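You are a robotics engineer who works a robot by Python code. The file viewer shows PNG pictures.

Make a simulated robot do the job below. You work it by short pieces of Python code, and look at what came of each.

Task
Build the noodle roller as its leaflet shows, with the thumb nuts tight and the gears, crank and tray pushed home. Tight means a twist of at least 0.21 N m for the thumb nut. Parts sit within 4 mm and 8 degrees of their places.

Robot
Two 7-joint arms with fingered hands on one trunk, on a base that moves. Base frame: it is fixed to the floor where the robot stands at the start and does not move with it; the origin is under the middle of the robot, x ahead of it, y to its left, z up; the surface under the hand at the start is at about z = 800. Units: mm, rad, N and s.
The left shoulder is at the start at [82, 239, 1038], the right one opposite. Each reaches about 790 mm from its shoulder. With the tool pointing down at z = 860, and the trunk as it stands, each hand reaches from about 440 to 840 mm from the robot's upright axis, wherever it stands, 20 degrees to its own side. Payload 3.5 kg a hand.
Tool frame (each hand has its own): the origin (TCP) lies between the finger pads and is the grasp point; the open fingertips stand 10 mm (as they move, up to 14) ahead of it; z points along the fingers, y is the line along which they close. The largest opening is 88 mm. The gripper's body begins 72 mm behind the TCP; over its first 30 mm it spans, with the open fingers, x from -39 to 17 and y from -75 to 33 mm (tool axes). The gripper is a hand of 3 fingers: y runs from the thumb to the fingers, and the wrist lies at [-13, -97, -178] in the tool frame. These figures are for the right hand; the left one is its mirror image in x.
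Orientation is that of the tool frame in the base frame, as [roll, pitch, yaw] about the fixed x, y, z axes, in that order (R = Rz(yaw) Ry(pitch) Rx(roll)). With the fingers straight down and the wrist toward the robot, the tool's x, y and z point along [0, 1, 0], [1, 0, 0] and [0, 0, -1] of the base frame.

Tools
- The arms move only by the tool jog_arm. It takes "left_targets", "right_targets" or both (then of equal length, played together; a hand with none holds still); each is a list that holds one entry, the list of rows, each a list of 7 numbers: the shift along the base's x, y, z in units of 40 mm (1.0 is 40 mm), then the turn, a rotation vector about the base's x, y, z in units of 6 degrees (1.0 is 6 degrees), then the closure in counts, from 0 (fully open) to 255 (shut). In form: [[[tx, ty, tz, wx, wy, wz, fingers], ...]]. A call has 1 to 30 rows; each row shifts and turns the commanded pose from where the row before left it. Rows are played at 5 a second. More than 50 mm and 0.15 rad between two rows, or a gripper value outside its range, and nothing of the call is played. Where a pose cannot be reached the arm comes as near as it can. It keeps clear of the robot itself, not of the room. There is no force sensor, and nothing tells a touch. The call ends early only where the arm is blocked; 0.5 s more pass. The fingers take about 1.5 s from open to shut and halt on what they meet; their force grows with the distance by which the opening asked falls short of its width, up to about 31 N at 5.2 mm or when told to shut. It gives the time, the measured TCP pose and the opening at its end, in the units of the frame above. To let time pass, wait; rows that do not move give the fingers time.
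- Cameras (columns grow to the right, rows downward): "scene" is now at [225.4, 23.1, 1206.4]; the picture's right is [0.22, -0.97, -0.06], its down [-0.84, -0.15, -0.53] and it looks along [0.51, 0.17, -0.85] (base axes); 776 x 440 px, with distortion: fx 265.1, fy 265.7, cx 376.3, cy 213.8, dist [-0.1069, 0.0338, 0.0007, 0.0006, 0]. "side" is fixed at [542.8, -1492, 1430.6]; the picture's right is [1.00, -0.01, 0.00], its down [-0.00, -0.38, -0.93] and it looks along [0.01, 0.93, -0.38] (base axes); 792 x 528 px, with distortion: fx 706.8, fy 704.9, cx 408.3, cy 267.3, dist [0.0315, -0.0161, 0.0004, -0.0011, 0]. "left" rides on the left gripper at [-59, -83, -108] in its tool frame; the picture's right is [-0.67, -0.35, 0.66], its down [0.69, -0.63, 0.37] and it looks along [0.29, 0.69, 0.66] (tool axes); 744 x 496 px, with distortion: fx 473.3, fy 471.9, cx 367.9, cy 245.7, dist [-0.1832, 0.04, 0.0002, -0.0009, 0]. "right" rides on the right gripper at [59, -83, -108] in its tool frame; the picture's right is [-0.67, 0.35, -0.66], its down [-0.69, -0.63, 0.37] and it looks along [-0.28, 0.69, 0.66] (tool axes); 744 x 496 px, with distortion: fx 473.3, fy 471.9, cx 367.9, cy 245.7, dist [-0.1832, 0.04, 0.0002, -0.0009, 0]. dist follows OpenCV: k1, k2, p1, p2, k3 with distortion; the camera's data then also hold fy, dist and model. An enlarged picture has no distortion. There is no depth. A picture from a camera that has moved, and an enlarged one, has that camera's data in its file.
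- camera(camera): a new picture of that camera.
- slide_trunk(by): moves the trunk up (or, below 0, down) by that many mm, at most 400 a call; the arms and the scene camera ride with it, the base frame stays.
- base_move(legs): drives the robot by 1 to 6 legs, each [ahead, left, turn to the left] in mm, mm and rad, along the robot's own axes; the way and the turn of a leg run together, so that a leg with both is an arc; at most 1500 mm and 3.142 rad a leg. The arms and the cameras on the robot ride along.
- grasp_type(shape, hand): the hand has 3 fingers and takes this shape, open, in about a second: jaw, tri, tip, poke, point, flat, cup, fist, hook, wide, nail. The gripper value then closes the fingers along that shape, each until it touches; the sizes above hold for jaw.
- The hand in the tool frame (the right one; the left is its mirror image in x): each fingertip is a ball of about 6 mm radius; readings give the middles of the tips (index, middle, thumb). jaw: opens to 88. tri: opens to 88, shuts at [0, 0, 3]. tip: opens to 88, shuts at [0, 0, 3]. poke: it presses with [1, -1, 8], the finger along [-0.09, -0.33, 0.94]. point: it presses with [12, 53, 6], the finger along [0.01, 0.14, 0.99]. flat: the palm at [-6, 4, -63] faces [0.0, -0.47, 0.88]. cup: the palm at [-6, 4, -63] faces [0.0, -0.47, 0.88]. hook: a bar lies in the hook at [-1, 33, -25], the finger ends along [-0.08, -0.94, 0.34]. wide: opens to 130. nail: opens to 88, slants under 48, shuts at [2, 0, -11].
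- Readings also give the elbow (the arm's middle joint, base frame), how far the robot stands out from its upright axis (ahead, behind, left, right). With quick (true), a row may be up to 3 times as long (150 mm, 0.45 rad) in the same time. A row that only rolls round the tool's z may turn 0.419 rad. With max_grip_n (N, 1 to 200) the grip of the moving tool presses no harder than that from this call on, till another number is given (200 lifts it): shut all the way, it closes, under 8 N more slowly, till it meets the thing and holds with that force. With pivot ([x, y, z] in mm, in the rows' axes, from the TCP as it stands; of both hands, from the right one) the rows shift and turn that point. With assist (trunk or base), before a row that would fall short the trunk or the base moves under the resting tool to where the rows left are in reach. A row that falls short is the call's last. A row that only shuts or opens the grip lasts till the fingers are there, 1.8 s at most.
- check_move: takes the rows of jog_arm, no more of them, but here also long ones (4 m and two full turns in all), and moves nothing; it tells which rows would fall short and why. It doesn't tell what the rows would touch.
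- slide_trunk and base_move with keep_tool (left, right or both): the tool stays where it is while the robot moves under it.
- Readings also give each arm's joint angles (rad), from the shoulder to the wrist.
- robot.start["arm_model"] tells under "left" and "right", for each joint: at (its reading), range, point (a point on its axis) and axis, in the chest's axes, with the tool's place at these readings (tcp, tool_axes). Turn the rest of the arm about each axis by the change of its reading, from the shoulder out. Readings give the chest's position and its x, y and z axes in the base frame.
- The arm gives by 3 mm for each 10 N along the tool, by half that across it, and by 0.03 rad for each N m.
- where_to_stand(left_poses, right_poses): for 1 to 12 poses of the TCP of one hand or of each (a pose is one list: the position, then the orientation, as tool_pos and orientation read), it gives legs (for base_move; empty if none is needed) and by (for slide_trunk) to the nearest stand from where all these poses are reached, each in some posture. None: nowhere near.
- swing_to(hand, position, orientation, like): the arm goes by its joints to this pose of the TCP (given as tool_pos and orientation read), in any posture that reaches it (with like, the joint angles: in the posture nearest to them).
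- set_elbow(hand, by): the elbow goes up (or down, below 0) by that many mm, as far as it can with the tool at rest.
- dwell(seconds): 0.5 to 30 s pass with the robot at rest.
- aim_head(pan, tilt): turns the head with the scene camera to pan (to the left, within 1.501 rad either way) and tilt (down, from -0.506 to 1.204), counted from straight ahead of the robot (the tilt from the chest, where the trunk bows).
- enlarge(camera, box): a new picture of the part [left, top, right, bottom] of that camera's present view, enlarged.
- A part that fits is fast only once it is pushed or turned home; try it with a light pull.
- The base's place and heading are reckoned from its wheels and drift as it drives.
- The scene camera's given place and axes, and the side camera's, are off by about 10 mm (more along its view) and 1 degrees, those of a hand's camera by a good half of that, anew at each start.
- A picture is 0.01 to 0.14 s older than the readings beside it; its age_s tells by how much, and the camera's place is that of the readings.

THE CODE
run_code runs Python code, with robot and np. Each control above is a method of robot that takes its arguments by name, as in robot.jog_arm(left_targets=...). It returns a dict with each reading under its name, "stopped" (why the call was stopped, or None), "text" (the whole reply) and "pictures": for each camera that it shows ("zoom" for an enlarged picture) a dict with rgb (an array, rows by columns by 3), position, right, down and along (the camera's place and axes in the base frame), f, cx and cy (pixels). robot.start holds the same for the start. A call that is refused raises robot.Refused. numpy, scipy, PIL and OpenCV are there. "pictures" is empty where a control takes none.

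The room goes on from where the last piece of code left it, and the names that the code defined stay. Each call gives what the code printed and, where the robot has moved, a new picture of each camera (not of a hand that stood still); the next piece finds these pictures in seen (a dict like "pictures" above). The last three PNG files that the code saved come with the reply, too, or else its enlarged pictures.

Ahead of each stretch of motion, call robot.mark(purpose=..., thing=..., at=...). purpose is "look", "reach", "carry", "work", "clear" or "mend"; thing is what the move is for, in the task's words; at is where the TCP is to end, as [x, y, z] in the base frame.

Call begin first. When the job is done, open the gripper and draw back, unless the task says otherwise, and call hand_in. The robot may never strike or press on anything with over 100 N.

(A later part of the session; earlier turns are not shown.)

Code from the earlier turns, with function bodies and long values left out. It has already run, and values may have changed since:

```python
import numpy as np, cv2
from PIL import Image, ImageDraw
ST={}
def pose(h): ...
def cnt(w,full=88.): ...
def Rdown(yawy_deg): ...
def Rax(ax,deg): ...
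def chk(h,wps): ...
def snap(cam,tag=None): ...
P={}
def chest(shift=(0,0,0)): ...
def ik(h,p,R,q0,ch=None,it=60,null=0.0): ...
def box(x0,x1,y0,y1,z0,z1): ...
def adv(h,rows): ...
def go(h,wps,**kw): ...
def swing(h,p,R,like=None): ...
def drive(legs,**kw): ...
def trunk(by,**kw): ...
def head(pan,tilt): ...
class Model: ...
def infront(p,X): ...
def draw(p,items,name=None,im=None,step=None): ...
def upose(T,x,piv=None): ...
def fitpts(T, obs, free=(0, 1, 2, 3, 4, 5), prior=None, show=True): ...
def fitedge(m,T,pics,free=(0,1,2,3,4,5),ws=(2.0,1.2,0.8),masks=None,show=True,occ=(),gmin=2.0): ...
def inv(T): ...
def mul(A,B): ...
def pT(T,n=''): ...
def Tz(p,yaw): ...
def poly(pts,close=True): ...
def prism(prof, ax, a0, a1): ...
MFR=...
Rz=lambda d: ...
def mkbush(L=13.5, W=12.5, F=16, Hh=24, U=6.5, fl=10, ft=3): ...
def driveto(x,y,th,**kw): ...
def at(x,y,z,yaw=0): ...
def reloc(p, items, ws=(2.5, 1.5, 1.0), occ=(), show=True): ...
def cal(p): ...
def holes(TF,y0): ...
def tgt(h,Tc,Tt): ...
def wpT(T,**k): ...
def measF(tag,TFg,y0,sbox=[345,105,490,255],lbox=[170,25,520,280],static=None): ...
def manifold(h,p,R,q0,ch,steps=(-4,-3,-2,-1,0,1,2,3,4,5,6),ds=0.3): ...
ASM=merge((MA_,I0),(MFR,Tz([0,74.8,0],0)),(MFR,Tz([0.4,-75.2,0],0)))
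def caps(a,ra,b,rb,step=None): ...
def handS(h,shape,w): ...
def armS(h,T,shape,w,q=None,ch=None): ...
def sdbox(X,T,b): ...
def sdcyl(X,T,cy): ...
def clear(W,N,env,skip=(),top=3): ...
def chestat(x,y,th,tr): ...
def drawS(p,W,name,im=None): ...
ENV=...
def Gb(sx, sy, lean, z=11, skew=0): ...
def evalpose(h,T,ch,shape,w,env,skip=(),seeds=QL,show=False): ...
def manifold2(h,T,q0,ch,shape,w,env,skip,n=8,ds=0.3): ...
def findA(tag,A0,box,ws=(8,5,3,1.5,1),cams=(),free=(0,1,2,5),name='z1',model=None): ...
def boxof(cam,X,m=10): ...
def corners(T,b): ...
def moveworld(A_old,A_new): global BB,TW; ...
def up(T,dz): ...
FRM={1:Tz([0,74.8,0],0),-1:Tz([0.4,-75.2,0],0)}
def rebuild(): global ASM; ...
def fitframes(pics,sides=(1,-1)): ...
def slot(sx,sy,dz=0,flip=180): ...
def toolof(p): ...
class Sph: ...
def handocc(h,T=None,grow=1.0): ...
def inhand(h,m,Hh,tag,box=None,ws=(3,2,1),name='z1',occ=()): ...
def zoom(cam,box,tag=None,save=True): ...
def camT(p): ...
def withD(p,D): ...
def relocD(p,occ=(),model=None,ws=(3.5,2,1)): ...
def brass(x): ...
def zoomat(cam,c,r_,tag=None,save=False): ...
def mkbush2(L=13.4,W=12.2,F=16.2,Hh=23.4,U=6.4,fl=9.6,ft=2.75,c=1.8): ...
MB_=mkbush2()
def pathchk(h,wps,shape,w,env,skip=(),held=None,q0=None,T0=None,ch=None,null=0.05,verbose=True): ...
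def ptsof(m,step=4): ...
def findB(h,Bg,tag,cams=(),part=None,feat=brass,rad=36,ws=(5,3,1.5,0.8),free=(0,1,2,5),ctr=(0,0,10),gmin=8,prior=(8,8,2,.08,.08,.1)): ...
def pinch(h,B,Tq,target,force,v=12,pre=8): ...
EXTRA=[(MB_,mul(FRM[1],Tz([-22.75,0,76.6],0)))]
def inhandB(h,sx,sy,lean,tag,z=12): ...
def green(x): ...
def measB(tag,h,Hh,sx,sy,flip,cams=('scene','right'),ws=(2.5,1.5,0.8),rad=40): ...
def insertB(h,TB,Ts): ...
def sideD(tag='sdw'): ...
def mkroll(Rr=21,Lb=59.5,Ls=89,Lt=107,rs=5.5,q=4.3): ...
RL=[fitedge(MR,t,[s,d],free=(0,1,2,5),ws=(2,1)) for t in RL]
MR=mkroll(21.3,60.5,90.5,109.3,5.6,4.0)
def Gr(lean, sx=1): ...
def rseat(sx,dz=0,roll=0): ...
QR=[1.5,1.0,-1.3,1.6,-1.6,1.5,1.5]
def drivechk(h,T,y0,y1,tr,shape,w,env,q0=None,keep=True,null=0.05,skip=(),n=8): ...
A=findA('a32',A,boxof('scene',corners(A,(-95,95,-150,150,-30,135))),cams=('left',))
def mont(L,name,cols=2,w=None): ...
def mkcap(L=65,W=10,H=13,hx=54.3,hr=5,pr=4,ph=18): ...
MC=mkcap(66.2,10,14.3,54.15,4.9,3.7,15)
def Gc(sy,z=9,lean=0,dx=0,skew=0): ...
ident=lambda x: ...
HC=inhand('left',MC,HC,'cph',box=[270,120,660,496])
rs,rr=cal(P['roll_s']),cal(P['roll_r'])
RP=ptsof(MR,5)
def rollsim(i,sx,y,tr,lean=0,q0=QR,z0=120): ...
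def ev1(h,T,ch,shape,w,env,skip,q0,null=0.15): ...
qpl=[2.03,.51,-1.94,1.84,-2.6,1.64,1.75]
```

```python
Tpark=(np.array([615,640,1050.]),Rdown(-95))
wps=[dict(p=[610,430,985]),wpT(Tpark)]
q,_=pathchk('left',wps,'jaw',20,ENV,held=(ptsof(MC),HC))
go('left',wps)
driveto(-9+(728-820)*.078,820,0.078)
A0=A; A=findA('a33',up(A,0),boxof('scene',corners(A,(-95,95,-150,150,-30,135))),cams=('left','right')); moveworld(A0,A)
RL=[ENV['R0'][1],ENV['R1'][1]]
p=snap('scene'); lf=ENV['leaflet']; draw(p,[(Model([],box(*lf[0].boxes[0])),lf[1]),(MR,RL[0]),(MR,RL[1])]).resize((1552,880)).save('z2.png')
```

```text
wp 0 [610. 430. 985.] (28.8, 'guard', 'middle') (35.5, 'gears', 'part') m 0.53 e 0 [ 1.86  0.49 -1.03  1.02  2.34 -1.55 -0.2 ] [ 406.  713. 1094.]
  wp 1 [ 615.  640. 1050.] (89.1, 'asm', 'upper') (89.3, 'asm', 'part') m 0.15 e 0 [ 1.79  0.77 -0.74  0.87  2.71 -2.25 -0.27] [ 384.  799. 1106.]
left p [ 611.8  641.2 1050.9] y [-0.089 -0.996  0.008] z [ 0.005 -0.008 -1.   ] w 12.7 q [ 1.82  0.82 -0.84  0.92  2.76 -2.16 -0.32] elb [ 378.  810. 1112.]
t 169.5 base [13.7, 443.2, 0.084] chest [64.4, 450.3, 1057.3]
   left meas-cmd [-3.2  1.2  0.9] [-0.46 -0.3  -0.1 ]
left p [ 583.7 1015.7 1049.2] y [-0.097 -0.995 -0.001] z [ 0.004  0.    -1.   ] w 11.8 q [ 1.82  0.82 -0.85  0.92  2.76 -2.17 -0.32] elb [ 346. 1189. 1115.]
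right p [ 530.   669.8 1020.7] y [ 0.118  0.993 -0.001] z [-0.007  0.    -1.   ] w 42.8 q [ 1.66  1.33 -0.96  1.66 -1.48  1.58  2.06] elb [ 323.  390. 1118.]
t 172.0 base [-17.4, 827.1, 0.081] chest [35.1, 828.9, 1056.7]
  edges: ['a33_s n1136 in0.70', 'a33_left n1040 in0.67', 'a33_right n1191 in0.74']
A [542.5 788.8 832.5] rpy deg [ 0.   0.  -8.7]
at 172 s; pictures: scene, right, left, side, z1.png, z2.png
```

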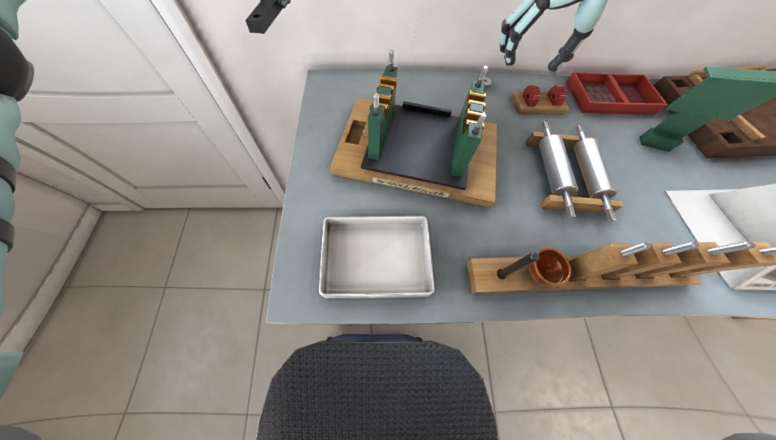

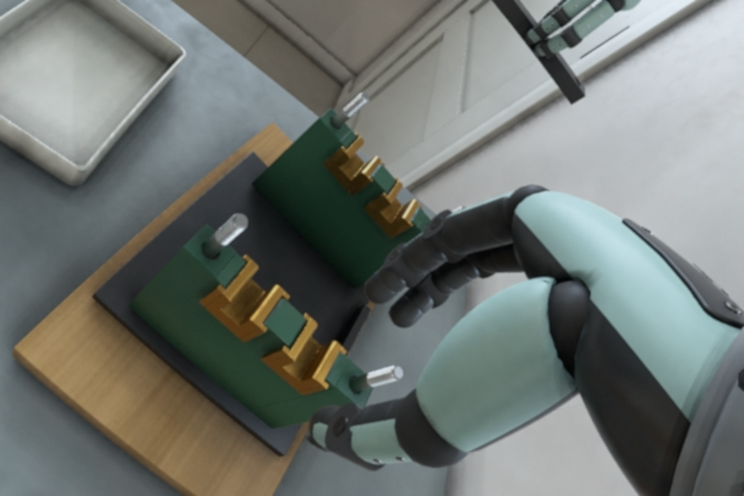

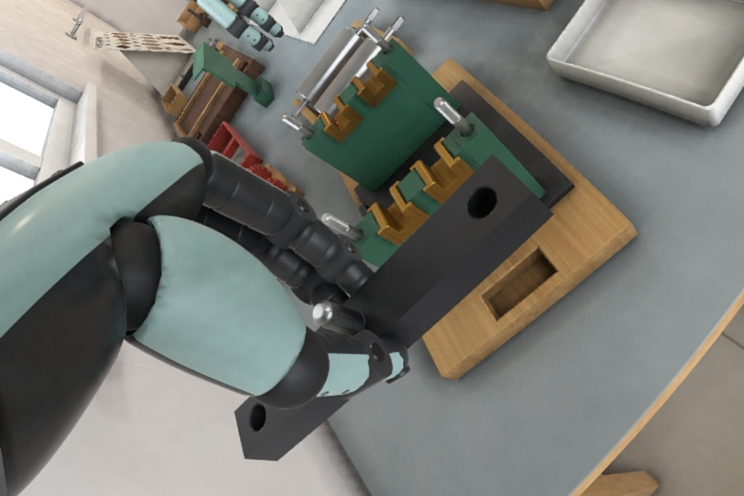

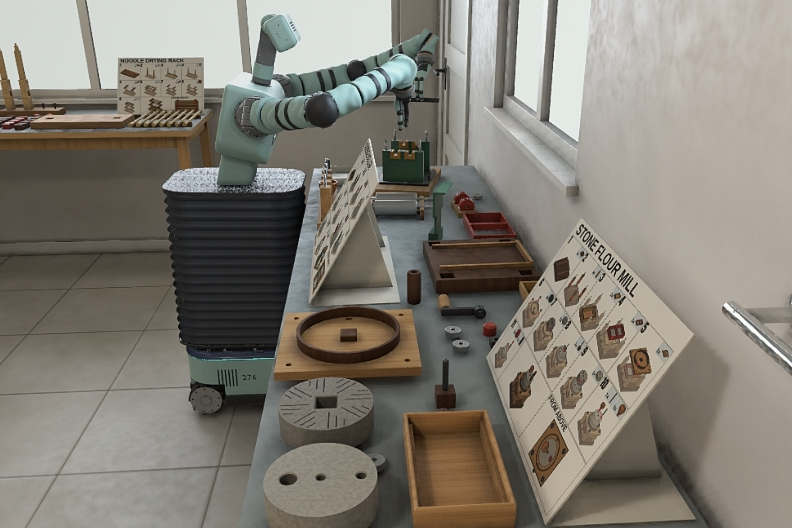

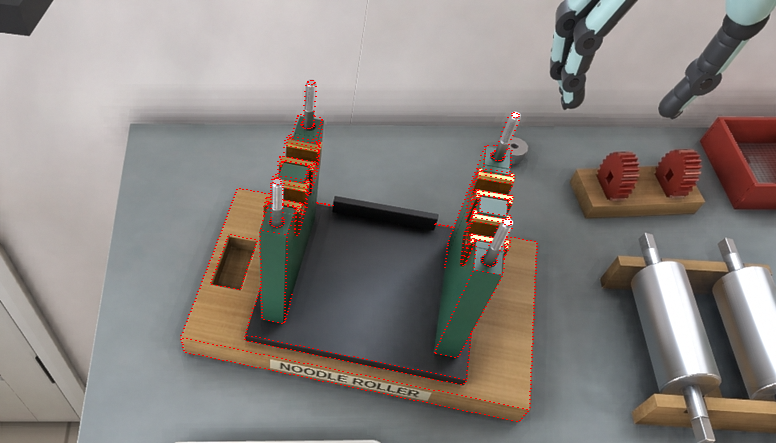

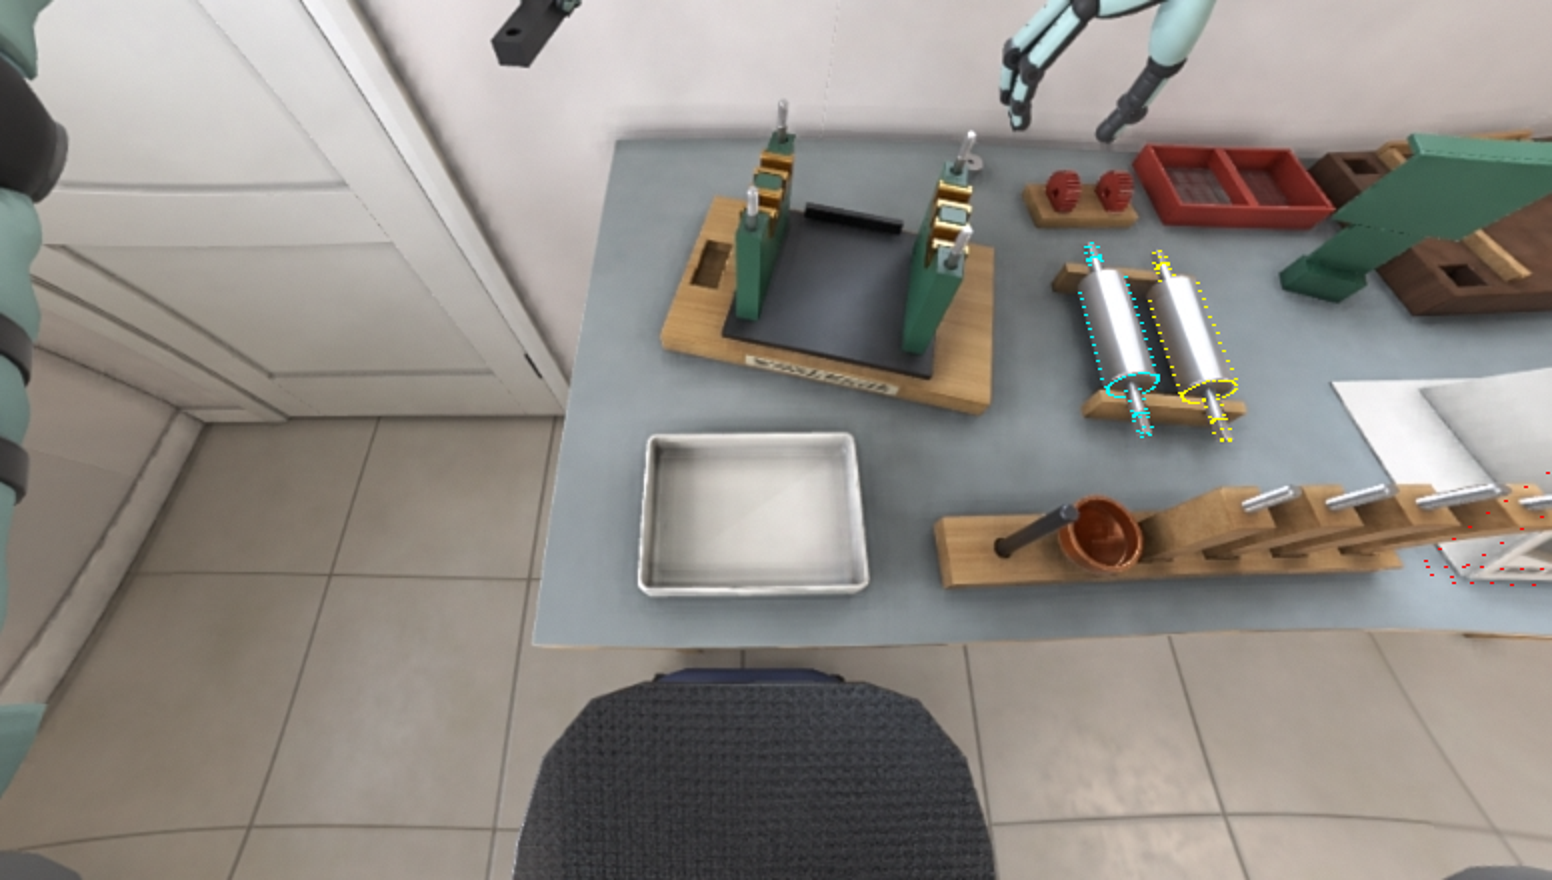

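```python
c=at(0,0,90)[0]
pics=[zoomat('scene',c,105,'f_s'),zoomat('left',c,105,'f_l'),zoomat('right',c,105,'f_r')]
ho=[handocc('left'),handocc('right'),(MC,mul(pose('left'),HC))]
pics=[withD(p,relocD(snap(p['cam']) if p['cam']!='scene' else P['a33_s'],ho)) for p in pics]
BU={}
for sy in (1,-1):
    TF=fitedge(MFR,mul(A,FRM[sy]),pics,free=(0,1,5),ws=(1.5,0.8),occ=ho+[(ASM,A)],prior=(1,1,1,.01,.01,.01),show=False); pT(mul(inv(A),TF),'frame %d'%sy); FRM[sy]=mul(inv(A),TF)
    for sx in (-1,1):
        T=fitedge(MB_,slot(sx,sy,0,0),pics,free=(0,1,2,5),ws=(1.5,0.8),occ=ho+[(ASM,A)],feat=brass,gmin=8,show=False); BU[sx,sy]=mul(inv(A),T); pT(BU[sx,sy],'  bush %d'%sx)
EXTRA[:]=[(MB_,T) for T in BU.values()]; rebuild(); ENV['asm']=(ASM,A)
for i,p in enumerate(pics): draw(p,[(ASM,A)],'z%d'%(i+1))
Gp=Gr(0,-1); T1=mul(RL[0],Gp); T2=mul(rseat(1),Gr(-90,-1)); Tm=mul(at(-10,-90,200,30),Gr(-45,-1))
chk('right',[wpT(up(T1,110)),wpT(T1),wpT(up(T1,120)),wpT(Tm),wpT(up(T2,65)),wpT(T2)]);
```

```text
frame 1 [-0.2 74.5  0. ] rpy deg [ 0.   0.  -0.5]
  bush -1 [-22.3  74.8  76.6] rpy deg [ 0.  0. -1.]
  bush 1 [22.8 74.2 76.7] rpy deg [ 0.   0.  -0.8]
frame -1 [  0.5 -75.2   0. ] rpy deg [0.  0.  0.3]
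  bush -1 [-22.3 -75.   76.4] rpy deg [0. 0. 0.]
  bush 1 [ 23.5 -75.3  76.4] rpy deg [0.  0.  0.2]
right 14 rows: every row is in reach
right fingertips at the last pose, as now bent (base frame): [[564.0, 784.0, 897.0], [568.0, 799.0, 897.0], [565.0, 789.0, 954.0]]
at 172 s; pictures: scene, side, z1.png, z2.png, z3.png
```

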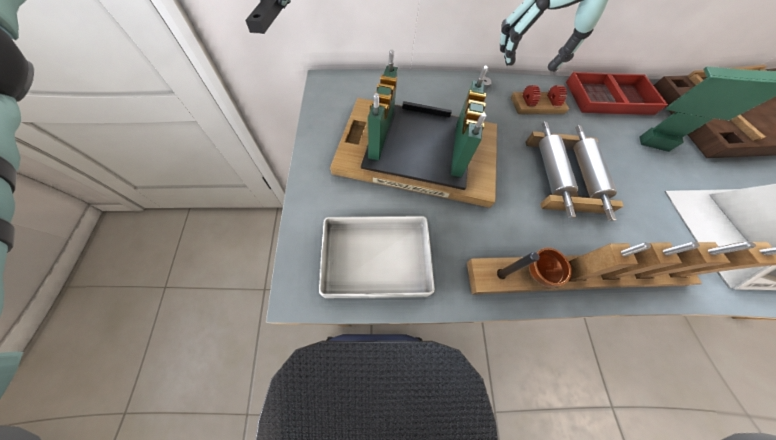

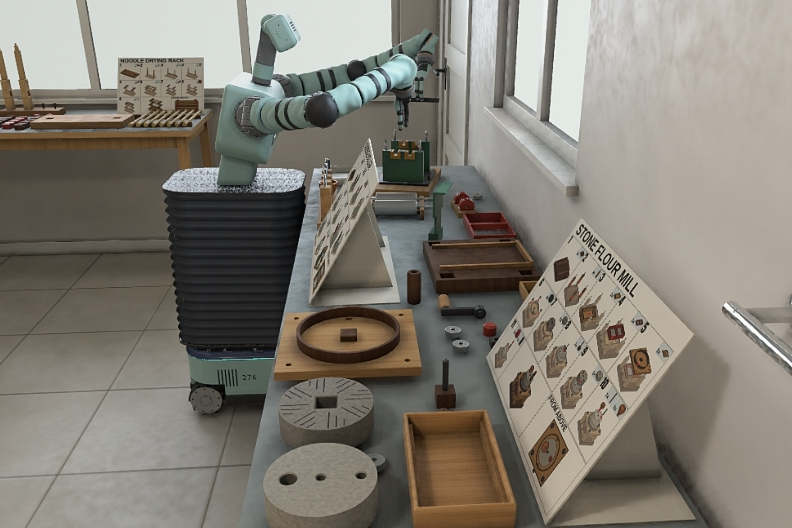

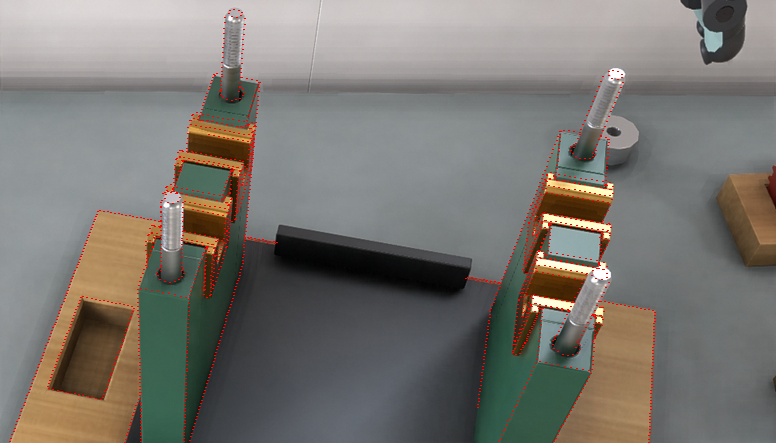

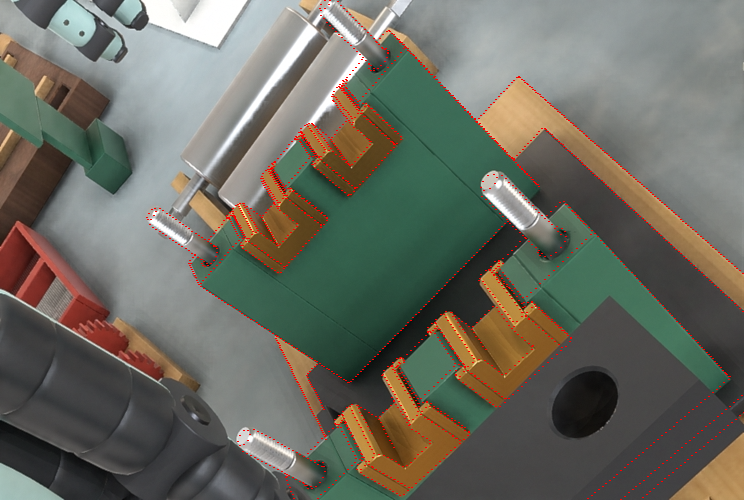

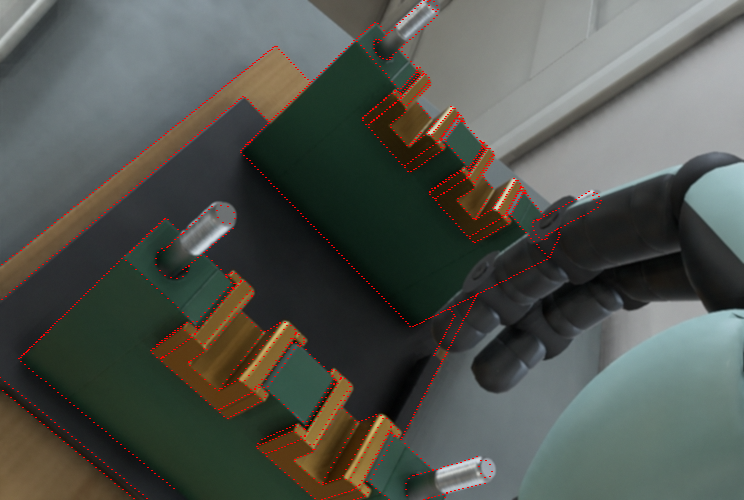

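```python
robot.mark(purpose='reach',thing='roller',at=[float(x) for x in T1[0]])
wps=[dict(p=T1[0]+[3,25,130],R=T1[1],g=cnt(54)),wpT(up(T1,42),v=30)]
pathchk('right',wps,'jaw',54,ENV)
go('right',wps)
R0b,Tq=findB('right',RL[0],'r0a',cams=('scene','left'),part=MR,feat=None,rad=110,ws=(3,2,1),ctr=(0,0,0),gmin=3)
```

```text
wp 0 [520. 546. 962.] (56.3, 'asm', 'mtip')  m 0.86 e 0 [ 1.45  1.55 -1.01  1.58 -1.33  1.65  1.51] [ 269.  343. 1107.]
  wp 1 [517. 521. 874.] (25.1, 'R0', 'mtip')  m 0.92 e 0 [ 1.26  1.56 -1.06  1.58 -1.26  1.46  1.41] [ 260.  335. 1083.]
right p [518.8 523.8 876.7] y [-0.014  1.     0.004] z [-0.004  0.004 -1.   ] w 54.1 q [ 1.22  1.55 -1.    1.58 -1.28  1.48  1.42] elb [ 259.  337. 1084.]
t 174.7 base [-17.4, 826.9, 0.081] chest [35.4, 828.3, 1056.4]
   right meas-cmd [1.5 3.  2.8] [ 0.2   0.23 -0.02]
  edges: ['r0a_own n232 in0.65', 'r0a_scene n192 in0.58', 'r0a_left n51 in0.29']
part [517.4 521.2 828.6] rpy deg [  0.    0.  -89.3]
   tips in part [[-33.2, -4.3, 44.4], [-33.3, 10.9, 45.0], [31.6, 1.7, 44.7]]
at 175 s; pictures: scene, right, side, z1.png, z2.png, z3.png
```

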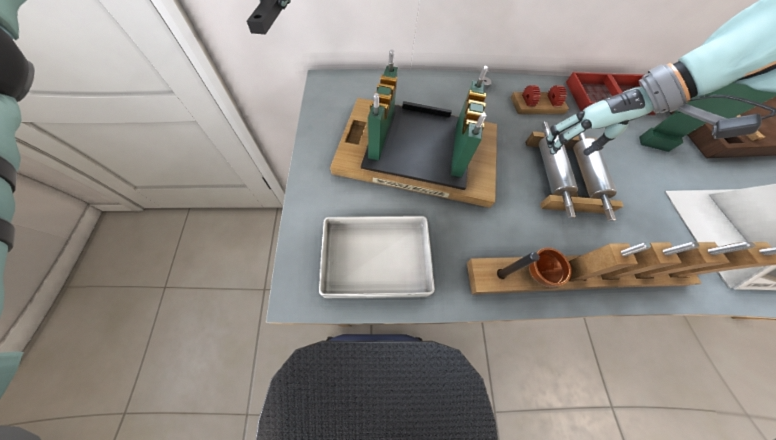

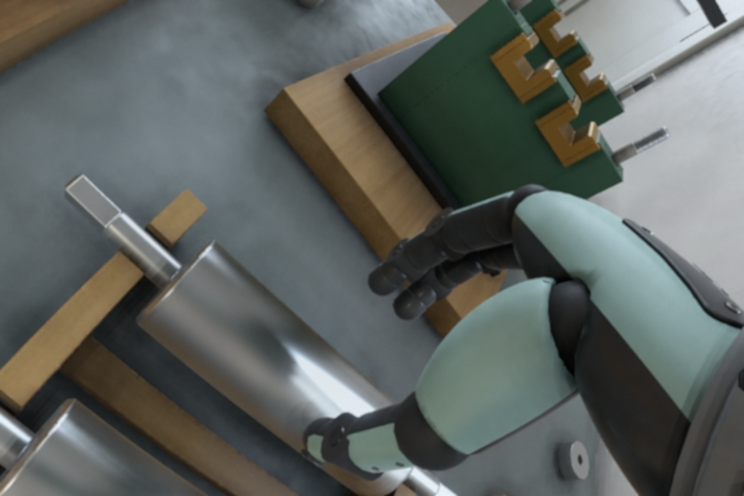

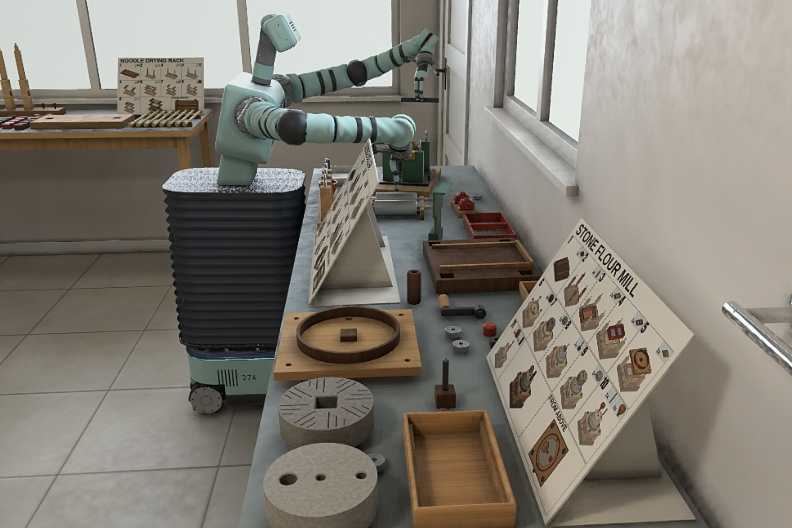

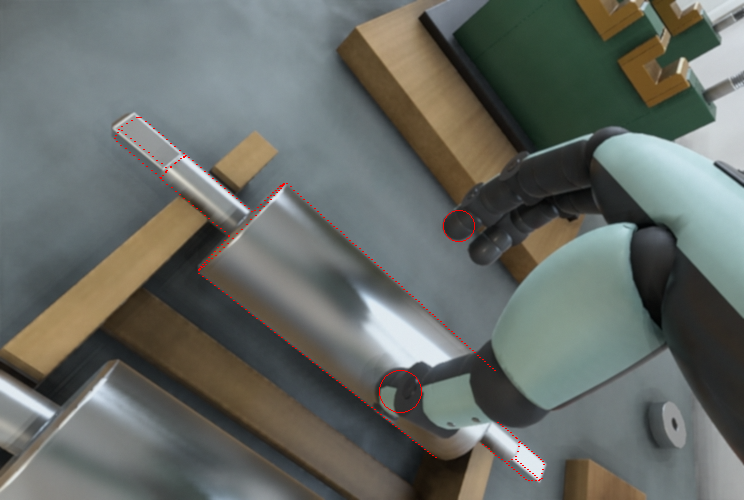

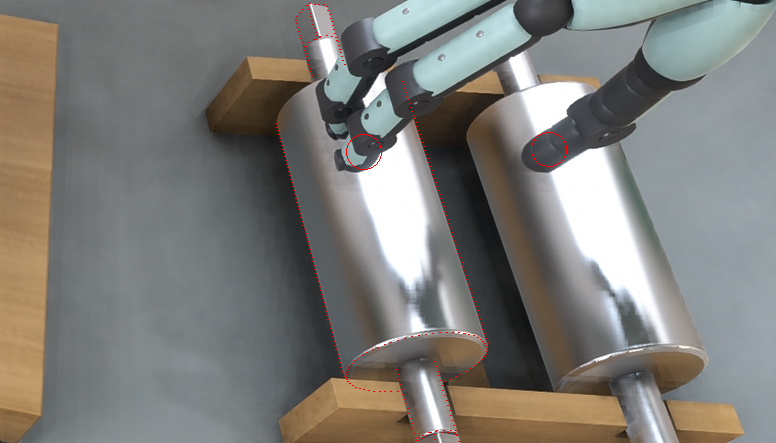

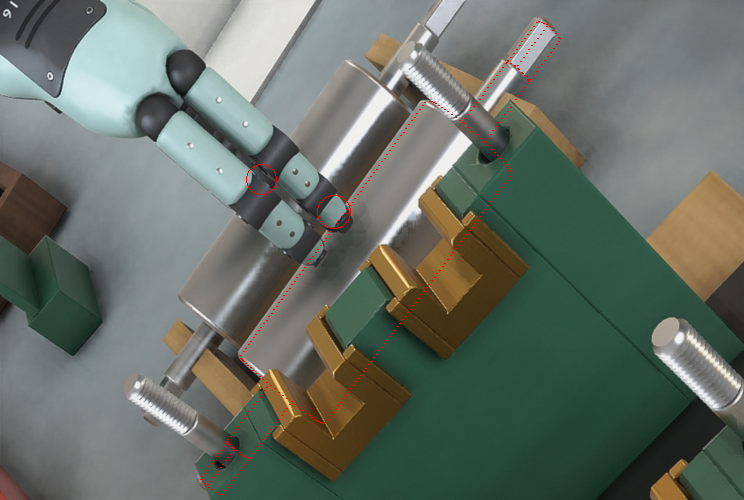

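```python
go('right',[dict(d=[-2.5,-0.7,-15],v=15),dict(d=[0,0,-30.5],v=15.5),dict(g=255,gnow=True)],max_grip_n=20); print(ST['right_fingertips'])
HR=mul(inv(toolof(snap('right'))),R0b)
robot.mark(purpose='carry',thing='roller',at=[float(x) for x in T2[0]])
go('right',[dict(d=[0,0,16],v=8),dict(d=[0,0,30],v=15)]); print(ST['right_fingertips'])
HR=inhand('right',MR,HR,'r0h',ws=(3,2,1)); zoomat('scene',pose('right')[0],110,'z2',True);
```

```text
right p [514.9 522.2 828.9] y [-0.014  1.     0.004] z [-0.004  0.004 -1.   ] w 35.5 q [ 1.13  1.52 -1.01  1.59 -1.26  1.38  1.4 ] elb [ 257.  334. 1064.]
t 177.2 base [-17.4, 826.9, 0.081] chest [35.5, 828.2, 1056.4]
   right meas-cmd [0.1 2.1 0.5] [ 0.2   0.23 -0.02]
[[5.1, 23.4, 3.1], [-9.3, 23.1, 3.2], [0.6, -25.0, 2.4]]
right p [515.  523.  874.1] y [-0.014  1.     0.004] z [-0.004  0.004 -1.   ] w 32.0 q [ 1.2   1.56 -0.98  1.6  -1.28  1.48  1.42] elb [ 253.  332. 1084.]
t 179.1 base [-17.4, 826.9, 0.081] chest [35.6, 827.8, 1056.5]
   right meas-cmd [ 0.2  2.9 -0.3] [ 0.2   0.23 -0.02]
[[5.3, 21.5, 2.8], [-9.3, 23.1, 3.2], [0.6, -25.0, 2.4]]
  edges: ['r0h n238 in0.60']
t=179.1 in hand [-2.7 -1.2  1.4] rpy deg [176.5 -12.4 -90.2]
   world [518.  521.9 873.8] rpy deg [ -3.6  12.7 -89. ]
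   tips in part [[-21.9, -7.5, -6.7], [-23.3, 7.2, -6.5], [23.4, -3.6, 3.9]]
at 179 s; pictures: scene, right, side, z1.png, z2.png
```

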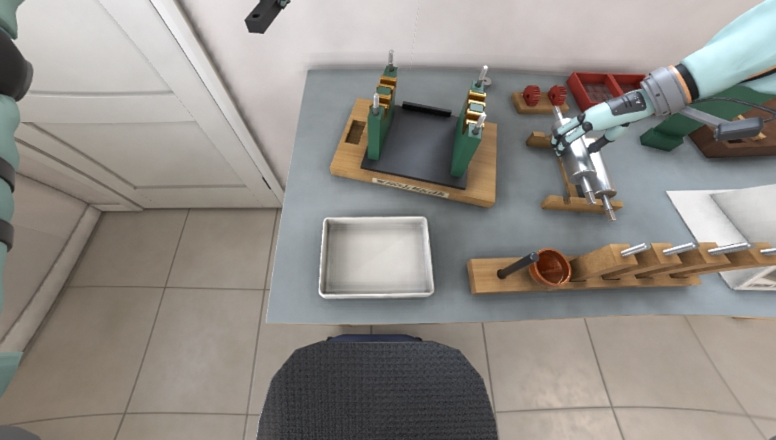

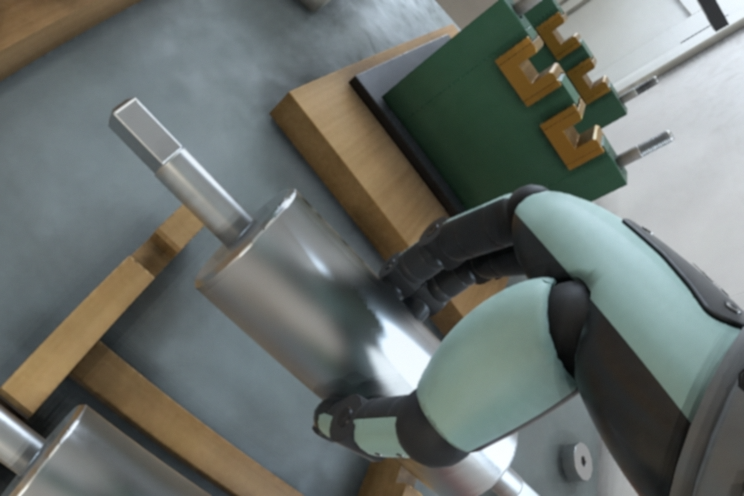

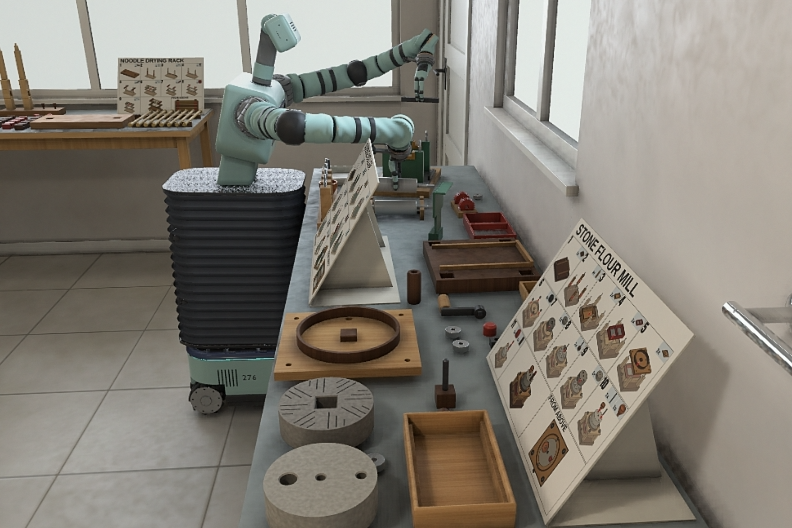

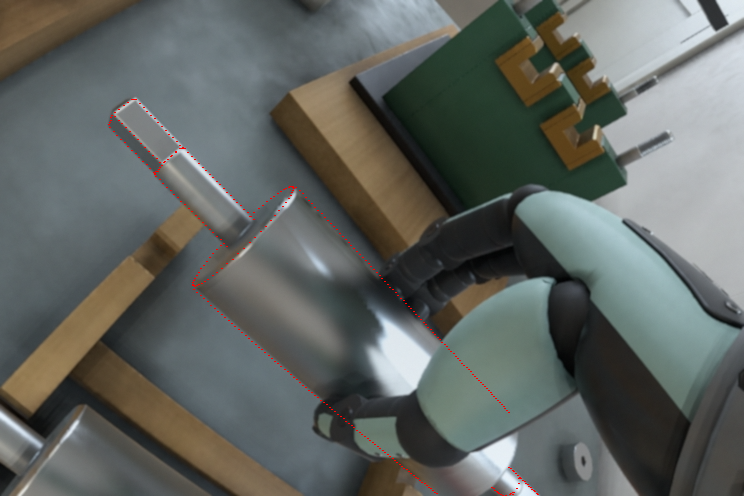

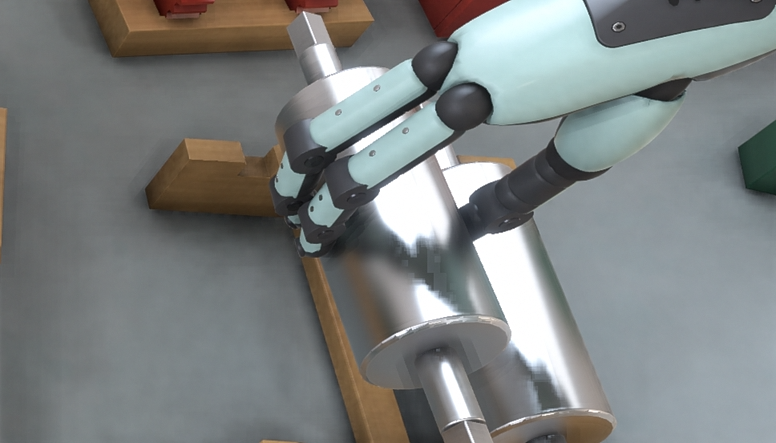

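```python
del ENV['R0']
HR0=inv(Gp); HRs=(HR[0],HR0[1]@Rax([1,0,0],-3.5))
T2=mul(rseat(1),inv((HR[0],inv(Gr(0,-1))[1]))); 
def rseatR(sx,dz,H): 
    # tool pose for the roller (in-hand H) at the seat, turned a quarter about its axis
    return mul(rseat(sx,dz,RO),inv(H))
for RO in (90,-90):
    T=rseatR(1,0,HR0); print(RO,T[0].round(1),T[1][:,1].round(2),T[1][:,2].round(2))
T2o=mul(rseat(1),Gr(-90,-1)); print(T2o[0].round(1),T2o[1][:,1].round(2),T2o[1][:,2].round(2))
```

```text
90 [567.7 786.4 924.3] [-0.  0.  1.] [-0.99  0.15 -0.  ]
-90 [562.7 787.2 924.3] [-0.  0. -1.] [ 0.99 -0.15 -0.  ]
[562.7 787.2 924.3] [-0.  0. -1.] [ 0.99 -0.15 -0.  ]
at 179 s; pictures: none, as the robot has not moved
```

```python
RO=-90; T2=rseatR(1,0,HRs)
wps=[dict(d=[0,10,85]),wpT(Tm,w=0.12),wpT(up(T2,75),w=0.12),wpT(up(T2,45),v=15)]
pathchk('right',wps,'jaw',42,ENV,held=(RP,HRs)); r=chk('right',wps+[wpT(T2)])
if 'every row is in reach' in r['text']:
    go('right',wps); print(ST['right_fingertips'])
```

```text
wp 0 [515. 530. 959.] (47.3, 'R1', 'ttip') (32.4, 'cradle', 'part') m 0.92 e 0 [ 1.39  1.58 -0.96  1.58 -1.33  1.67  1.47] [ 260.  336. 1105.]
  wp 1 [ 517.  702. 1034.] (44.2, 'asm', 'mtip') (39.4, 'asm', 'part') m 0.63 e 0 [ 2.07  1.22 -1.32  1.89 -1.88  1.94  0.22] [ 340.  435. 1184.]
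  wp 2 [563. 783. 998.] (21.1, 'asm', 'middle') (25.9, 'asm', 'part') m 0.10 e 0 [ 2.15  0.85 -1.66  2.08 -2.76  1.82  1.39] [ 386.  539. 1185.]
  wp 3 [563. 783. 968.] (41.9, 'asm', 'index') (14.0, 'asm', 'part') m 0.06 e 0 [ 2.14  0.81 -1.74  2.08 -2.8   1.78  1.48] [ 391.  547. 1178.]
right 12 rows: every row is in reach
right fingertips at the last pose, as now bent (base frame): [[565.0, 777.0, 902.0], [566.0, 791.0, 901.0], [564.0, 782.0, 949.0]]
right p [563.9 784.5 967.3] y [-0.    -0.002 -1.   ] z [ 0.996 -0.085 -0.   ] w 32.6 q [ 2.1   0.83 -1.7   2.1  -2.83  1.82  1.45] elb [ 386.  545. 1177.]
t 186.3 base [-17.4, 826.9, 0.081] chest [35.9, 829.5, 1057.9]
   right meas-cmd [ 0.6  1.7 -0.8] [-0.11  0.02  0.31]
[[5.1, 24.0, 4.1], [-10.7, 23.7, 4.3], [0.0, -22.9, 1.7]]
at 186 s; pictures: scene, right, side
```

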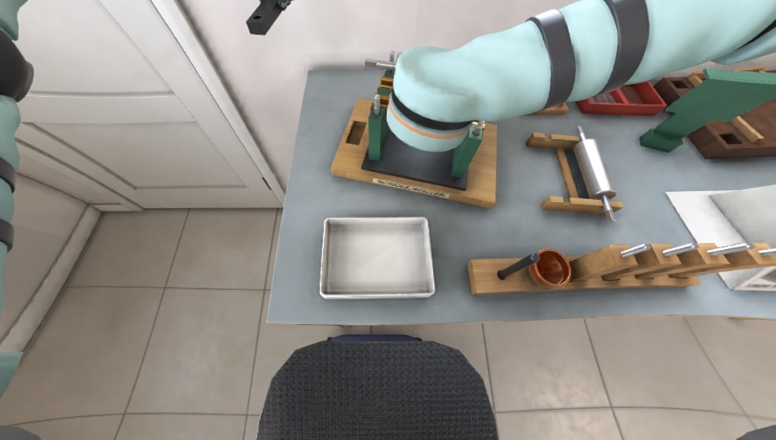

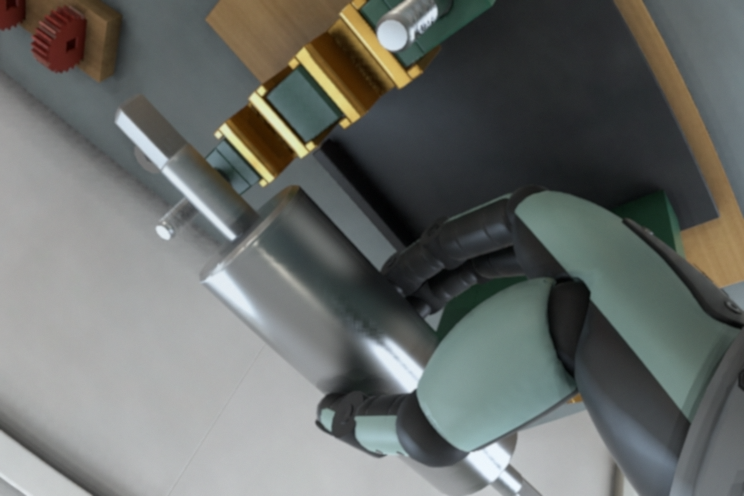

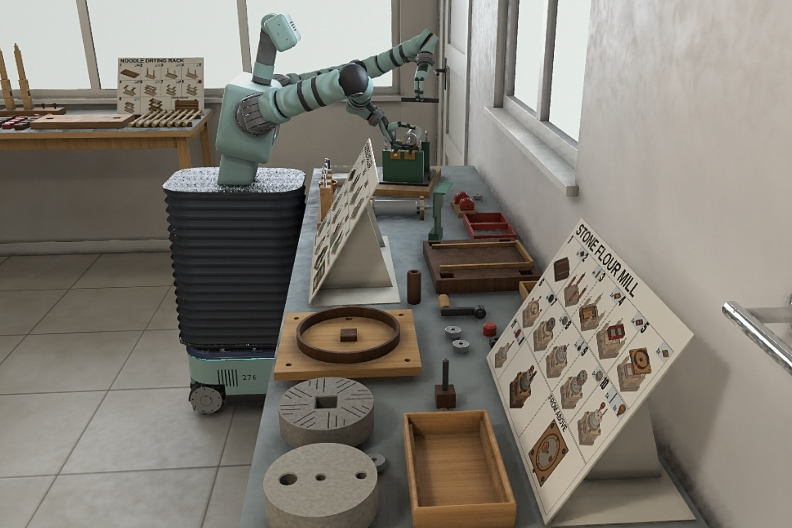

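```python
def relfull(cam,occ,box=None,ws=(3.5,2,1)):
    p=zoom(cam,box,cam+'_w',False) if box is not None else snap(cam,cam+'_w')
    return relocD(p,occ,ws=ws)
class SphM:
    pass
def armocc(h):
    ft=np.array(ST[h+'_fingertips']); w=ft[0,1]-ft[2,1]-11; W,N=armS(h,pose(h),'jaw' if ST[h+'_shape'] in('jaw','tri','wide') else 'tip',w,np.array(ST[h+'_joint angles']),chest())
    return (Sph(W[~np.isin(N,['cam','camarm','cable'])]),(np.zeros(3),np.eye(3)))
def measR(tag,H,ws=(3,2,1,.7),cams=('right','left','scene')):
    fo=snap('right',tag+'_full'); Tq=toolof(fo); T0=mul(Tq,H); ho=handocc('right',Tq)
    Do=relocD(fo,[(MR,T0),ho]); T0=mul(Do,T0); ho=(ho[0],mul(Do,Tq)); lo=[handocc('left')]+([(MC,mul(pose('left'),HC))] if HC is not None else []); ao=armocc('right')
    e=lambda s:T0[0]+T0[1]@[0,s,0]-[0,0,12]
    sg=1 if (T0[1][:,1]@A[1][:,1])>0 else -1
    pics=[withD(zoomat('right',e(-sg*78),45,tag+'_o1'),Do)]
    Dl=relfull('left',lo+[ho,(MR,T0)]); pics+=[withD(zoomat('left',e(sg*78),50,tag+'_l1'),Dl),withD(zoomat('left',e(-sg*78),50,tag+'_l2'),Dl)]
    Ds=relfull('scene',[ao,(MR,T0)],boxof('scene',corners(A,(-95,95,-150,150,-30,135)))); pics+=[withD(zoomat('scene',e(sg*78),50,tag+'_s1'),Ds)]
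    T=fitedge(MR,T0,pics[:3],ws=ws,occ=[ho,(ASM,A)]+lo,gmin=4); rel=mul(inv(A),T)
    for s in (1,-1): print('   shaft',(rel[0]+rel[1]@[0,s*sg*75,0]).round(1))
    ax=rel[1][:,1]*sg; sq=np.degrees(np.arctan2(rel[1][0,2],rel[1][2,2])); print('   centre',rel[0].round(1),'roll %.1f'%((sq+45)%90-45))
    mont([draw(q,[(ASM,A),(MR,T)]) for q in pics],'z1')
    return T,mul(inv(ho[1]),T)
TR,HR=measR('r0m',HRs); pT(HR)
```

```text
edges: ['r0m_o1 n286 in0.50', 'r0m_l1 n171 in0.53', 'r0m_l2 n119 in0.26']
   shaft [ 21.5  76.8 134.7]
   shaft [ 20.4 -73.2 137.3]
   centre [ 21.    1.8 136. ] roll 13.8
 [-2.9 -1.6 -0.4] rpy deg [175.5 -12.7 -89.6]
at 186 s; pictures: z1.png
```

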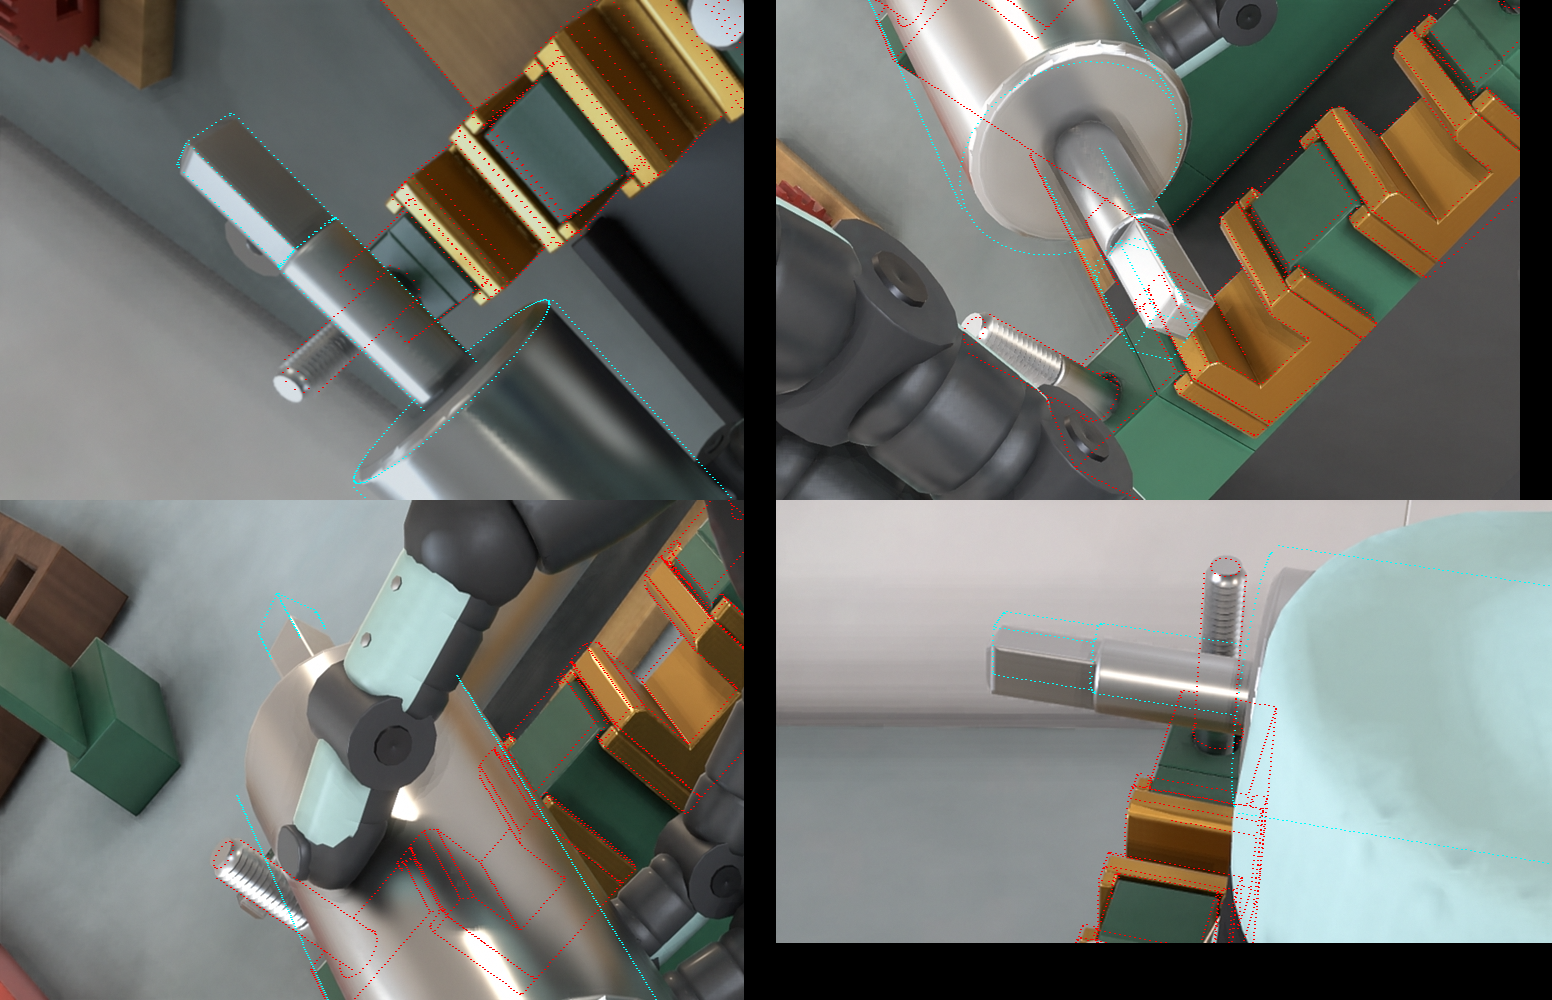

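```python
fo=P['r0m_full']; Tq=toolof(fo); ho=handocc('right',Tq); Do=relocD(fo,[(MR,TR),ho]); ho=(ho[0],mul(Do,Tq)); lo=[handocc('left'),(MC,mul(pose('left'),HC))]; ao=armocc('right')
Dl=relocD(P['left_w'],lo+[ho,(MR,TR)]); Ds=relocD(P['scene_w'],[ao,(MR,TR)])
o1,l1,l2,s1=withD(P['r0m_o1'],Do),withD(P['r0m_l1'],Dl),withD(P['r0m_l2'],Dl),withD(P['r0m_s1'],Ds)
print(TR[1][:,1]@A[1][:,1])
sg=1
T=fitpts(TR,[(l1,(305,140),(0,60.5,0)),(l1,(418,318),(0,109.3,0)),(s1,(219,160),(0,109.3,0)),(s1,(322,170),(0,90.5,0)),(o1,(207,145),(0,-109.3,0)),(o1,(310,245),(0,-90.5,0)),(o1,(452,392),(0,-60.5,0))],prior=(9,9,9,.2,.2,.2))
pT(mul(inv(A),T))
T=fitedge(MR,T,[o1,l1,l2],ws=(1.2,.8),occ=[ho,(ASM,A)]+lo,gmin=4); pT(mul(inv(A),T))
for q,n in zip((o1,l1,s1),'123'): draw(q,[(MR,T)]).resize((1488,1000) if n!='3' else (1552,886),Image.LANCZOS).save('z%s.png'%n)
```

```text
0.999819471591623
  pt residual mm [1.4 1.7 0.8 1.5 0.7 0.7 1. ]
 [ 19.2   1.7 135.9] rpy deg [ -2.9 -76.2   4.3]
  edges: ['r0m_o1 n275 in0.64', 'r0m_l1 n327 in0.37', 'r0m_l2 n194 in0.51']
 [ 19.1   1.9 136.4] rpy deg [ -1.8 -77.    3. ]
at 186 s; pictures: z1.png, z2.png, z3.png
```

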